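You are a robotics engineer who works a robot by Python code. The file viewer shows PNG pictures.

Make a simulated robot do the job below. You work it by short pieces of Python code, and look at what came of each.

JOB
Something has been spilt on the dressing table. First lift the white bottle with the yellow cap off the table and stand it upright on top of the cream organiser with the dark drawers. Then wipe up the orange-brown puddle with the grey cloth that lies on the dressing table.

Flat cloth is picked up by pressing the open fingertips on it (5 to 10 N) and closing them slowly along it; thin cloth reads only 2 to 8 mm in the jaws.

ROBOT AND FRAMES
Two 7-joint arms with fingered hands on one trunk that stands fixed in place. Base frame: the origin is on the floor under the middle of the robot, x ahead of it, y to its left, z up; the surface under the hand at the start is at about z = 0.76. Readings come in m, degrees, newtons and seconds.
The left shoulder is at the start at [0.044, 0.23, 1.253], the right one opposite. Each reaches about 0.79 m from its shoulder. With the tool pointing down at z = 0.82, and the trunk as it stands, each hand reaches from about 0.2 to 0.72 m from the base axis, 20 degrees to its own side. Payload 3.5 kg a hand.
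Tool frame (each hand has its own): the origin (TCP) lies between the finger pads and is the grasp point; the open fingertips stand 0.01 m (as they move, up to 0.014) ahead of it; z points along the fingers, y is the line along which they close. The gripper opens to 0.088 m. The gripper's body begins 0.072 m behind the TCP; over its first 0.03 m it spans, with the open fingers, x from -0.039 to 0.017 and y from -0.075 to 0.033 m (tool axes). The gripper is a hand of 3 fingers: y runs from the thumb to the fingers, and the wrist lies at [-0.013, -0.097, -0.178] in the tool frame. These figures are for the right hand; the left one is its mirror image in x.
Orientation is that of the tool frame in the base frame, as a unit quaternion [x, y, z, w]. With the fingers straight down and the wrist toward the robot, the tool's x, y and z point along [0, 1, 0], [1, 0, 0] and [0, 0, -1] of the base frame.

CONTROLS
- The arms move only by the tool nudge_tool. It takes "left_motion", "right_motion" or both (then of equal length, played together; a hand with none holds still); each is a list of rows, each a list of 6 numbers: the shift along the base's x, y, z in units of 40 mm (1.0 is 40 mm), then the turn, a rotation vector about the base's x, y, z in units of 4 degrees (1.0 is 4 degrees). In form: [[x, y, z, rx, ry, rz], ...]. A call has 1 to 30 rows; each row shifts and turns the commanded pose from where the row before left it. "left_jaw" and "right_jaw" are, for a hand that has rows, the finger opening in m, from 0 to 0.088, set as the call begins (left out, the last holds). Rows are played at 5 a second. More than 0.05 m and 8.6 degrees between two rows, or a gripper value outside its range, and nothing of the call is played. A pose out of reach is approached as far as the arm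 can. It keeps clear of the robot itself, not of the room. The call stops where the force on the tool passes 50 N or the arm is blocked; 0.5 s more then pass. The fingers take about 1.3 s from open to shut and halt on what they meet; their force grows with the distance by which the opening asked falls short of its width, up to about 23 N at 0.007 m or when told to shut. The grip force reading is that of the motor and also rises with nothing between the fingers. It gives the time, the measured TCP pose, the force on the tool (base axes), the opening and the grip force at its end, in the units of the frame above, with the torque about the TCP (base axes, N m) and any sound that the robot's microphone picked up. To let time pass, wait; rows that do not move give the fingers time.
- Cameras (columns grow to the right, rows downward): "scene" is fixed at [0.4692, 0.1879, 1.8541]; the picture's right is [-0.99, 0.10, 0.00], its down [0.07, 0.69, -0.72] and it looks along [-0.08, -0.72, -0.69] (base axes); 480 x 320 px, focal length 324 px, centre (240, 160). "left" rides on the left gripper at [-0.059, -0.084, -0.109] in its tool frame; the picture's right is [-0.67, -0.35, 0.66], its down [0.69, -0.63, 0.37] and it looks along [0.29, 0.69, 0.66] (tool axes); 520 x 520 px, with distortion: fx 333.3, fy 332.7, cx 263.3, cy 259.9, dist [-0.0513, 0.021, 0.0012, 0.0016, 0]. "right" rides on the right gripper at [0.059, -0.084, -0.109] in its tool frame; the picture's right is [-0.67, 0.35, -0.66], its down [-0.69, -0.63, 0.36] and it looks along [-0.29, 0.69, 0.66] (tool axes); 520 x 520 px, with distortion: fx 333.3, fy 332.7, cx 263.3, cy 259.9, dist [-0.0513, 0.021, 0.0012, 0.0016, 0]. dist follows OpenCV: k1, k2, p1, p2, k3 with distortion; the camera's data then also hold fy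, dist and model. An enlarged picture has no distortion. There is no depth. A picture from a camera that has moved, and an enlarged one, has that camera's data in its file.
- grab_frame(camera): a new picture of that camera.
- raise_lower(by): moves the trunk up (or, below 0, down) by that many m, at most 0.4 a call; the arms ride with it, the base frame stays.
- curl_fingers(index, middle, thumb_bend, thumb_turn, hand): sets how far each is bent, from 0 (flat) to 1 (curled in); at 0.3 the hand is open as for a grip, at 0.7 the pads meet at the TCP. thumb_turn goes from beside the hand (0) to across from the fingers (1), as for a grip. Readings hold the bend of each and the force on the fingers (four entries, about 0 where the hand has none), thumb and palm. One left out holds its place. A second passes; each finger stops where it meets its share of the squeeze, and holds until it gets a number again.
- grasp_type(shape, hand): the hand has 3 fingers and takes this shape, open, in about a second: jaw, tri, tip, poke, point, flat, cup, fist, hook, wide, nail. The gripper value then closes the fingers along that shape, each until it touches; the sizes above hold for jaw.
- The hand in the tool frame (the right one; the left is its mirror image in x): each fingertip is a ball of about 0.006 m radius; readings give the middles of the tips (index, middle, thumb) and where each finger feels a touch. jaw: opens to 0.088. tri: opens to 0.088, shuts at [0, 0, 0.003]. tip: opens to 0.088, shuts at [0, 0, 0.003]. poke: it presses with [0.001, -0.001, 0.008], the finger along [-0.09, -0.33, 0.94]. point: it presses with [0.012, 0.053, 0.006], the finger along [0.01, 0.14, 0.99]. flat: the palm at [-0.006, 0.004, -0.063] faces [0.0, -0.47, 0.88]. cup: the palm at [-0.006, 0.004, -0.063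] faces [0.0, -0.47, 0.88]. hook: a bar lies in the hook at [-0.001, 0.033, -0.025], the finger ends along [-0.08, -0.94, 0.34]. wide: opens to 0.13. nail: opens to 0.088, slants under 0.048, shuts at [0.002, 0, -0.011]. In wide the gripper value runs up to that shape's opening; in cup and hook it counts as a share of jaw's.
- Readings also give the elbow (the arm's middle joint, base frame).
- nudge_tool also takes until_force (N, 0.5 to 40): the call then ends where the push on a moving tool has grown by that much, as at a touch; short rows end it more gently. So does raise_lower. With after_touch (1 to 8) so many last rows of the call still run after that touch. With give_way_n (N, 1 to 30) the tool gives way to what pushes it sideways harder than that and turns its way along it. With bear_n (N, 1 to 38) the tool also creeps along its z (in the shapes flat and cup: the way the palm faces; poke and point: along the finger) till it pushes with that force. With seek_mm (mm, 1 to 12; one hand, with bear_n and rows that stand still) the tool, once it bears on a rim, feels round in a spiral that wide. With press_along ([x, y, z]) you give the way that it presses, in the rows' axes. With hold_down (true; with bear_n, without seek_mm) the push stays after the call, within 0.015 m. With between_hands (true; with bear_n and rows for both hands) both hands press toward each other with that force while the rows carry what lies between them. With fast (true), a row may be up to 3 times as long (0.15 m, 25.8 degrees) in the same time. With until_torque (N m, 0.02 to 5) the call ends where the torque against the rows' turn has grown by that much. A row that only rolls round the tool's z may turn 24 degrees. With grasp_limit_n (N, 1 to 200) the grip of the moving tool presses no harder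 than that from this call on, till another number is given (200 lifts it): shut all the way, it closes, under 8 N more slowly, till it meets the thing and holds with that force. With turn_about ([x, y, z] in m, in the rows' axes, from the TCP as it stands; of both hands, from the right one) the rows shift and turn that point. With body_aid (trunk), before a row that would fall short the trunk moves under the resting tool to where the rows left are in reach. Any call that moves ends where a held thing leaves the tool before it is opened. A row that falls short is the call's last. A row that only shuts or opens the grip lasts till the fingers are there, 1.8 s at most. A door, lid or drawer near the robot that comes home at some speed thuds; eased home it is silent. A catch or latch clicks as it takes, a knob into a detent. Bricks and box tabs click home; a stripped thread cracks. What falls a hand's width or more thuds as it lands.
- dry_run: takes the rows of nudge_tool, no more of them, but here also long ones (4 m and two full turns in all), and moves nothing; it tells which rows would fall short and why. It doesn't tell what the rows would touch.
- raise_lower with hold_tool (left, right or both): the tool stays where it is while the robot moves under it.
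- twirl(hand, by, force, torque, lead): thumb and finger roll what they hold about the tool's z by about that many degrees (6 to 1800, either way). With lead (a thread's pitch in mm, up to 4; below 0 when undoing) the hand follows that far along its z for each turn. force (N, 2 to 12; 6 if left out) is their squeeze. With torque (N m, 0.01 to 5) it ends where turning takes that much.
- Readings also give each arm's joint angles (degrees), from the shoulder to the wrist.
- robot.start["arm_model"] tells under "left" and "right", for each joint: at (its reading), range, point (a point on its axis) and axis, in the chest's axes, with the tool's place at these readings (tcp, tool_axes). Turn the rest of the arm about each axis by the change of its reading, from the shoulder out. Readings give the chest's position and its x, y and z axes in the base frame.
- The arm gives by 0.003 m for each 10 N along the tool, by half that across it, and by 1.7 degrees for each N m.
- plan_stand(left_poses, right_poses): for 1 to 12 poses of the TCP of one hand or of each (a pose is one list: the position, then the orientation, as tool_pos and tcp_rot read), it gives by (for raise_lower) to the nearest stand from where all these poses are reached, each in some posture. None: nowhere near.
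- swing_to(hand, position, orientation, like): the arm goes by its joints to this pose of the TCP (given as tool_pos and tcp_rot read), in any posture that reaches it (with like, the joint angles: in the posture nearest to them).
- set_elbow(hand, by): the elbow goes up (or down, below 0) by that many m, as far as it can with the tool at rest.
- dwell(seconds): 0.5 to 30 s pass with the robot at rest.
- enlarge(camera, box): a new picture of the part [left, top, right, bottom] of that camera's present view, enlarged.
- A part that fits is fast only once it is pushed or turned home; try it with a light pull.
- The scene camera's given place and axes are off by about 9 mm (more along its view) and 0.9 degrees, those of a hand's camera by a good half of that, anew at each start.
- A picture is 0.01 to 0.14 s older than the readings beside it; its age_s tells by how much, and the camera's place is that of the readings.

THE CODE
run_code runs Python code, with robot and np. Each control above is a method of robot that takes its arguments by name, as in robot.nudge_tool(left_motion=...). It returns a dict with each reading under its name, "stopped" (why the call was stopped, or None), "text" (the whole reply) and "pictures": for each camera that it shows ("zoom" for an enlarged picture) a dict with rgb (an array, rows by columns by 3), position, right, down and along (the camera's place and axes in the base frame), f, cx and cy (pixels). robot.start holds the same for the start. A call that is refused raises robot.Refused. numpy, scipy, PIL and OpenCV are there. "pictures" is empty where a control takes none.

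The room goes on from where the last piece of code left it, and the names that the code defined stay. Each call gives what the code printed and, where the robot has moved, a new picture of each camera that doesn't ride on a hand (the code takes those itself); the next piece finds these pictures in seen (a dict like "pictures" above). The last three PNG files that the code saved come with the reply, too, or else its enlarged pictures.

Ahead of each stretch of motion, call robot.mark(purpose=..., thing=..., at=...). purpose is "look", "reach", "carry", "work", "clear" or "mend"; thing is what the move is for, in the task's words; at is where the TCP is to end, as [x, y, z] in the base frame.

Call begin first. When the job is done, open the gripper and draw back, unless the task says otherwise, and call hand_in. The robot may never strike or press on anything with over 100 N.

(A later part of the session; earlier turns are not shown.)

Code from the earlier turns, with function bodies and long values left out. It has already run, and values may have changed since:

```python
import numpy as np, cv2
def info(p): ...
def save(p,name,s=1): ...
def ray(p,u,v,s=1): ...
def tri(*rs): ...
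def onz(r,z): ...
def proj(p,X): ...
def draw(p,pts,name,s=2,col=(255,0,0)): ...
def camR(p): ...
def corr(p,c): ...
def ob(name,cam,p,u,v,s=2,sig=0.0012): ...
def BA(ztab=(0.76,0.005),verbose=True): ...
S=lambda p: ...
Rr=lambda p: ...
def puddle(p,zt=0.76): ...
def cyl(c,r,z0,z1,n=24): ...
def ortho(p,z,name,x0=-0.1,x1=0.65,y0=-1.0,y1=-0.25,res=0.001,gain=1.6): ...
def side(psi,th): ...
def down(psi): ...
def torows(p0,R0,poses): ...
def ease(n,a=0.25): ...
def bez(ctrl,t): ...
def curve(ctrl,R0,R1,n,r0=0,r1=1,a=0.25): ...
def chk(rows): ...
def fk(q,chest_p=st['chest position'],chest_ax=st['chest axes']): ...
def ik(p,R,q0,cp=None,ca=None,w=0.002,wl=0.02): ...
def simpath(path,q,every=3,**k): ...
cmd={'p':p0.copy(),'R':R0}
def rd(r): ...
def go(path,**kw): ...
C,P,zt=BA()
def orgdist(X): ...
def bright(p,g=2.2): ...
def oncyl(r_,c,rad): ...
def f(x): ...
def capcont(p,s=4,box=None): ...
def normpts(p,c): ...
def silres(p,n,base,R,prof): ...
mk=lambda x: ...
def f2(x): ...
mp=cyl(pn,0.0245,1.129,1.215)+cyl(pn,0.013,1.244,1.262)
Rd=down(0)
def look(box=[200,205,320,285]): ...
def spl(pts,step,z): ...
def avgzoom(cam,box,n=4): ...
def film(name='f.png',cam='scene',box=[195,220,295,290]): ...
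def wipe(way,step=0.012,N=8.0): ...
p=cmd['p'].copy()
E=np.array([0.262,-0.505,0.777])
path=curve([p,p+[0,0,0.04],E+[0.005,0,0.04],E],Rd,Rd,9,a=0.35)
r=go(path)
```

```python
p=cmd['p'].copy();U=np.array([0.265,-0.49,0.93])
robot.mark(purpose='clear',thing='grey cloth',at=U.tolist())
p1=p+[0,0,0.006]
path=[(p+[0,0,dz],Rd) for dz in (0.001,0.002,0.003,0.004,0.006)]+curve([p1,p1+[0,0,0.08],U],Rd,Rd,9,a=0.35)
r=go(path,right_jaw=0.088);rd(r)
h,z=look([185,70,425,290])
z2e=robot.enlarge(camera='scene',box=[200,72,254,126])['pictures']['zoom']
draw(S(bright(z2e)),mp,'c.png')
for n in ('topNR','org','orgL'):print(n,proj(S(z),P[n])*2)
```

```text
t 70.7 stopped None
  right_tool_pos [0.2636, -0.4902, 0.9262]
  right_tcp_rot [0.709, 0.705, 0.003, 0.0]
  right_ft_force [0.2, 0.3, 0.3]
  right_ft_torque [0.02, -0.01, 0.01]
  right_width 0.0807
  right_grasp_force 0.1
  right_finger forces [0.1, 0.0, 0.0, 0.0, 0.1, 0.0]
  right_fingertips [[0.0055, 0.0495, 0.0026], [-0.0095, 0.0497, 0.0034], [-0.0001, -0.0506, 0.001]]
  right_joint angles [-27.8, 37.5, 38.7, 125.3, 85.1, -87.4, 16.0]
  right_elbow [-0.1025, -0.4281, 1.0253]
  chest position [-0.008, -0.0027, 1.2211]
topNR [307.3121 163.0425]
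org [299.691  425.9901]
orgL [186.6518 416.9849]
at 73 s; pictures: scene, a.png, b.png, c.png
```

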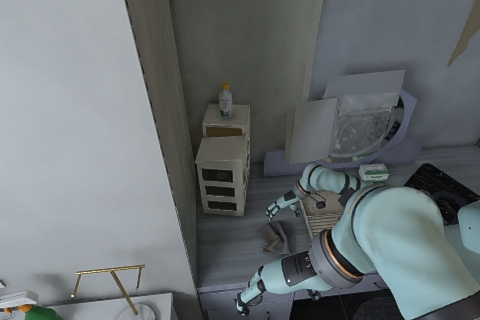

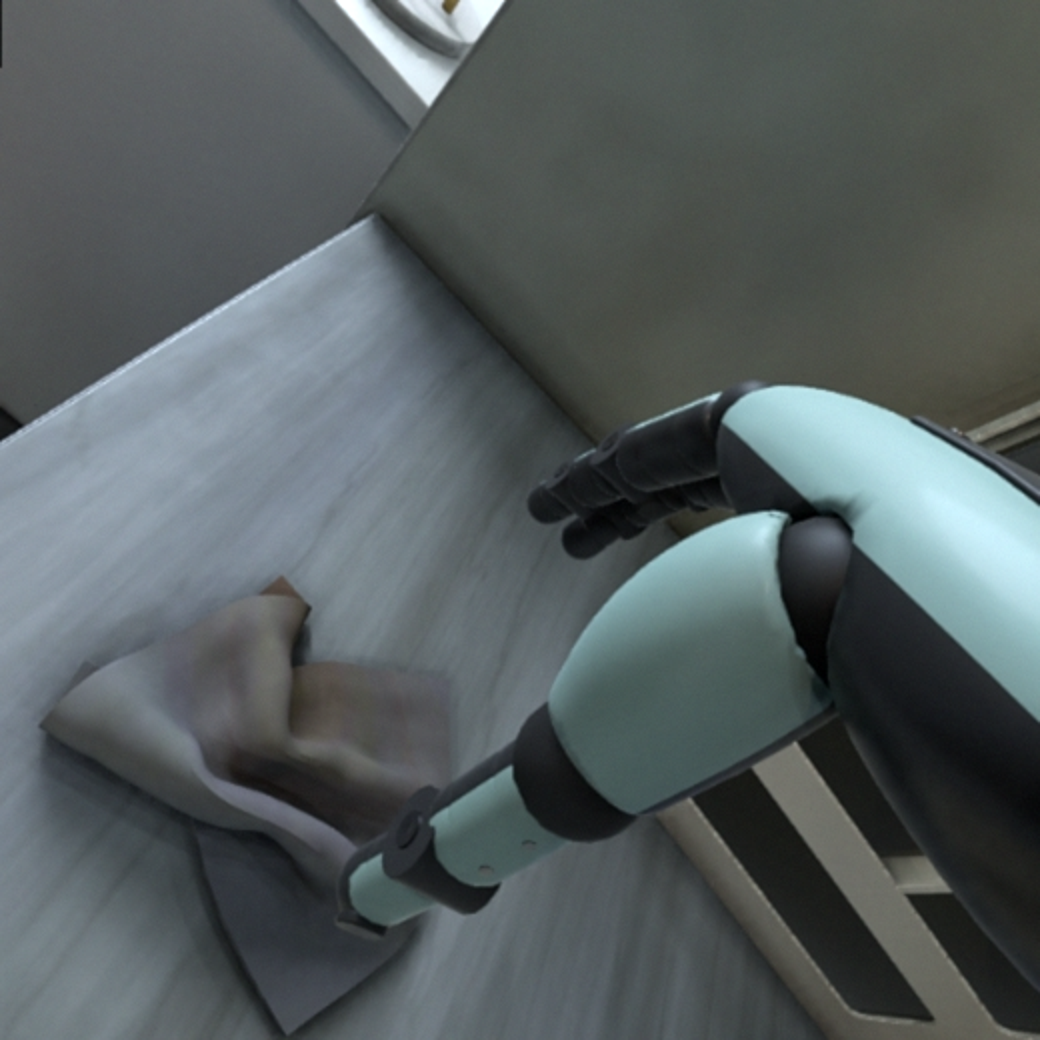

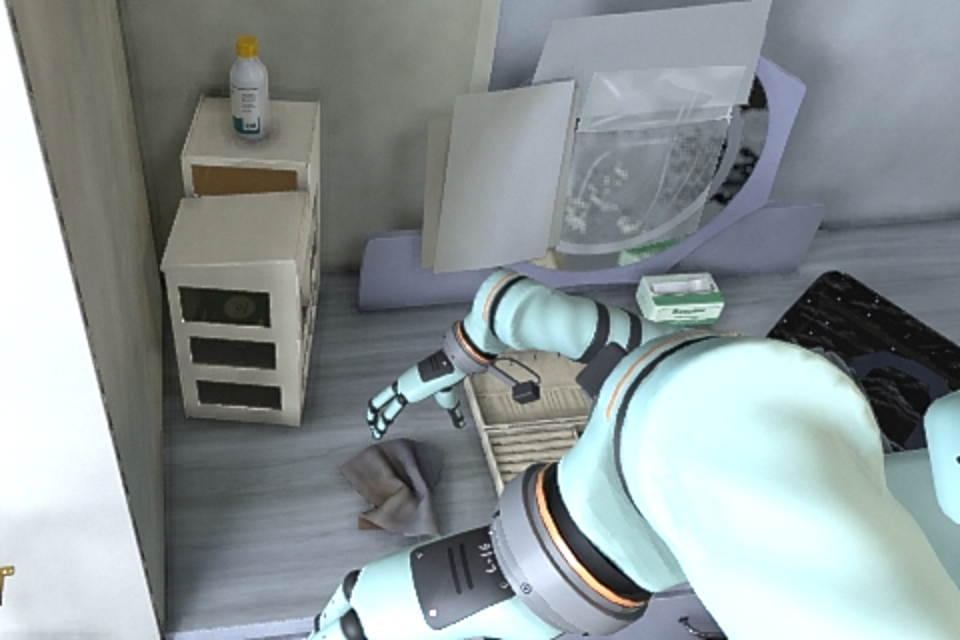

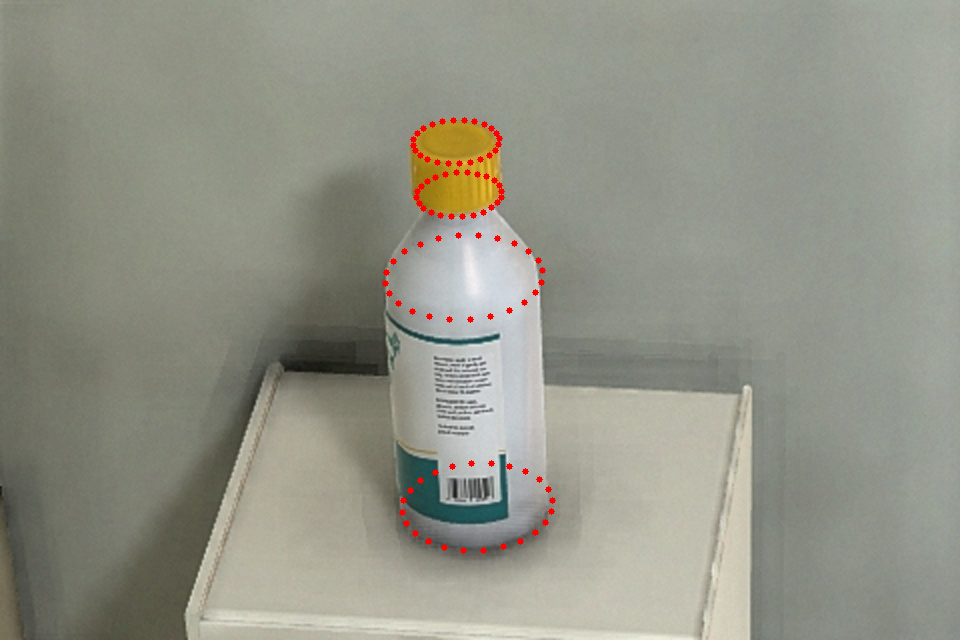

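Request:
hand_in()

```text
Handed in.
```

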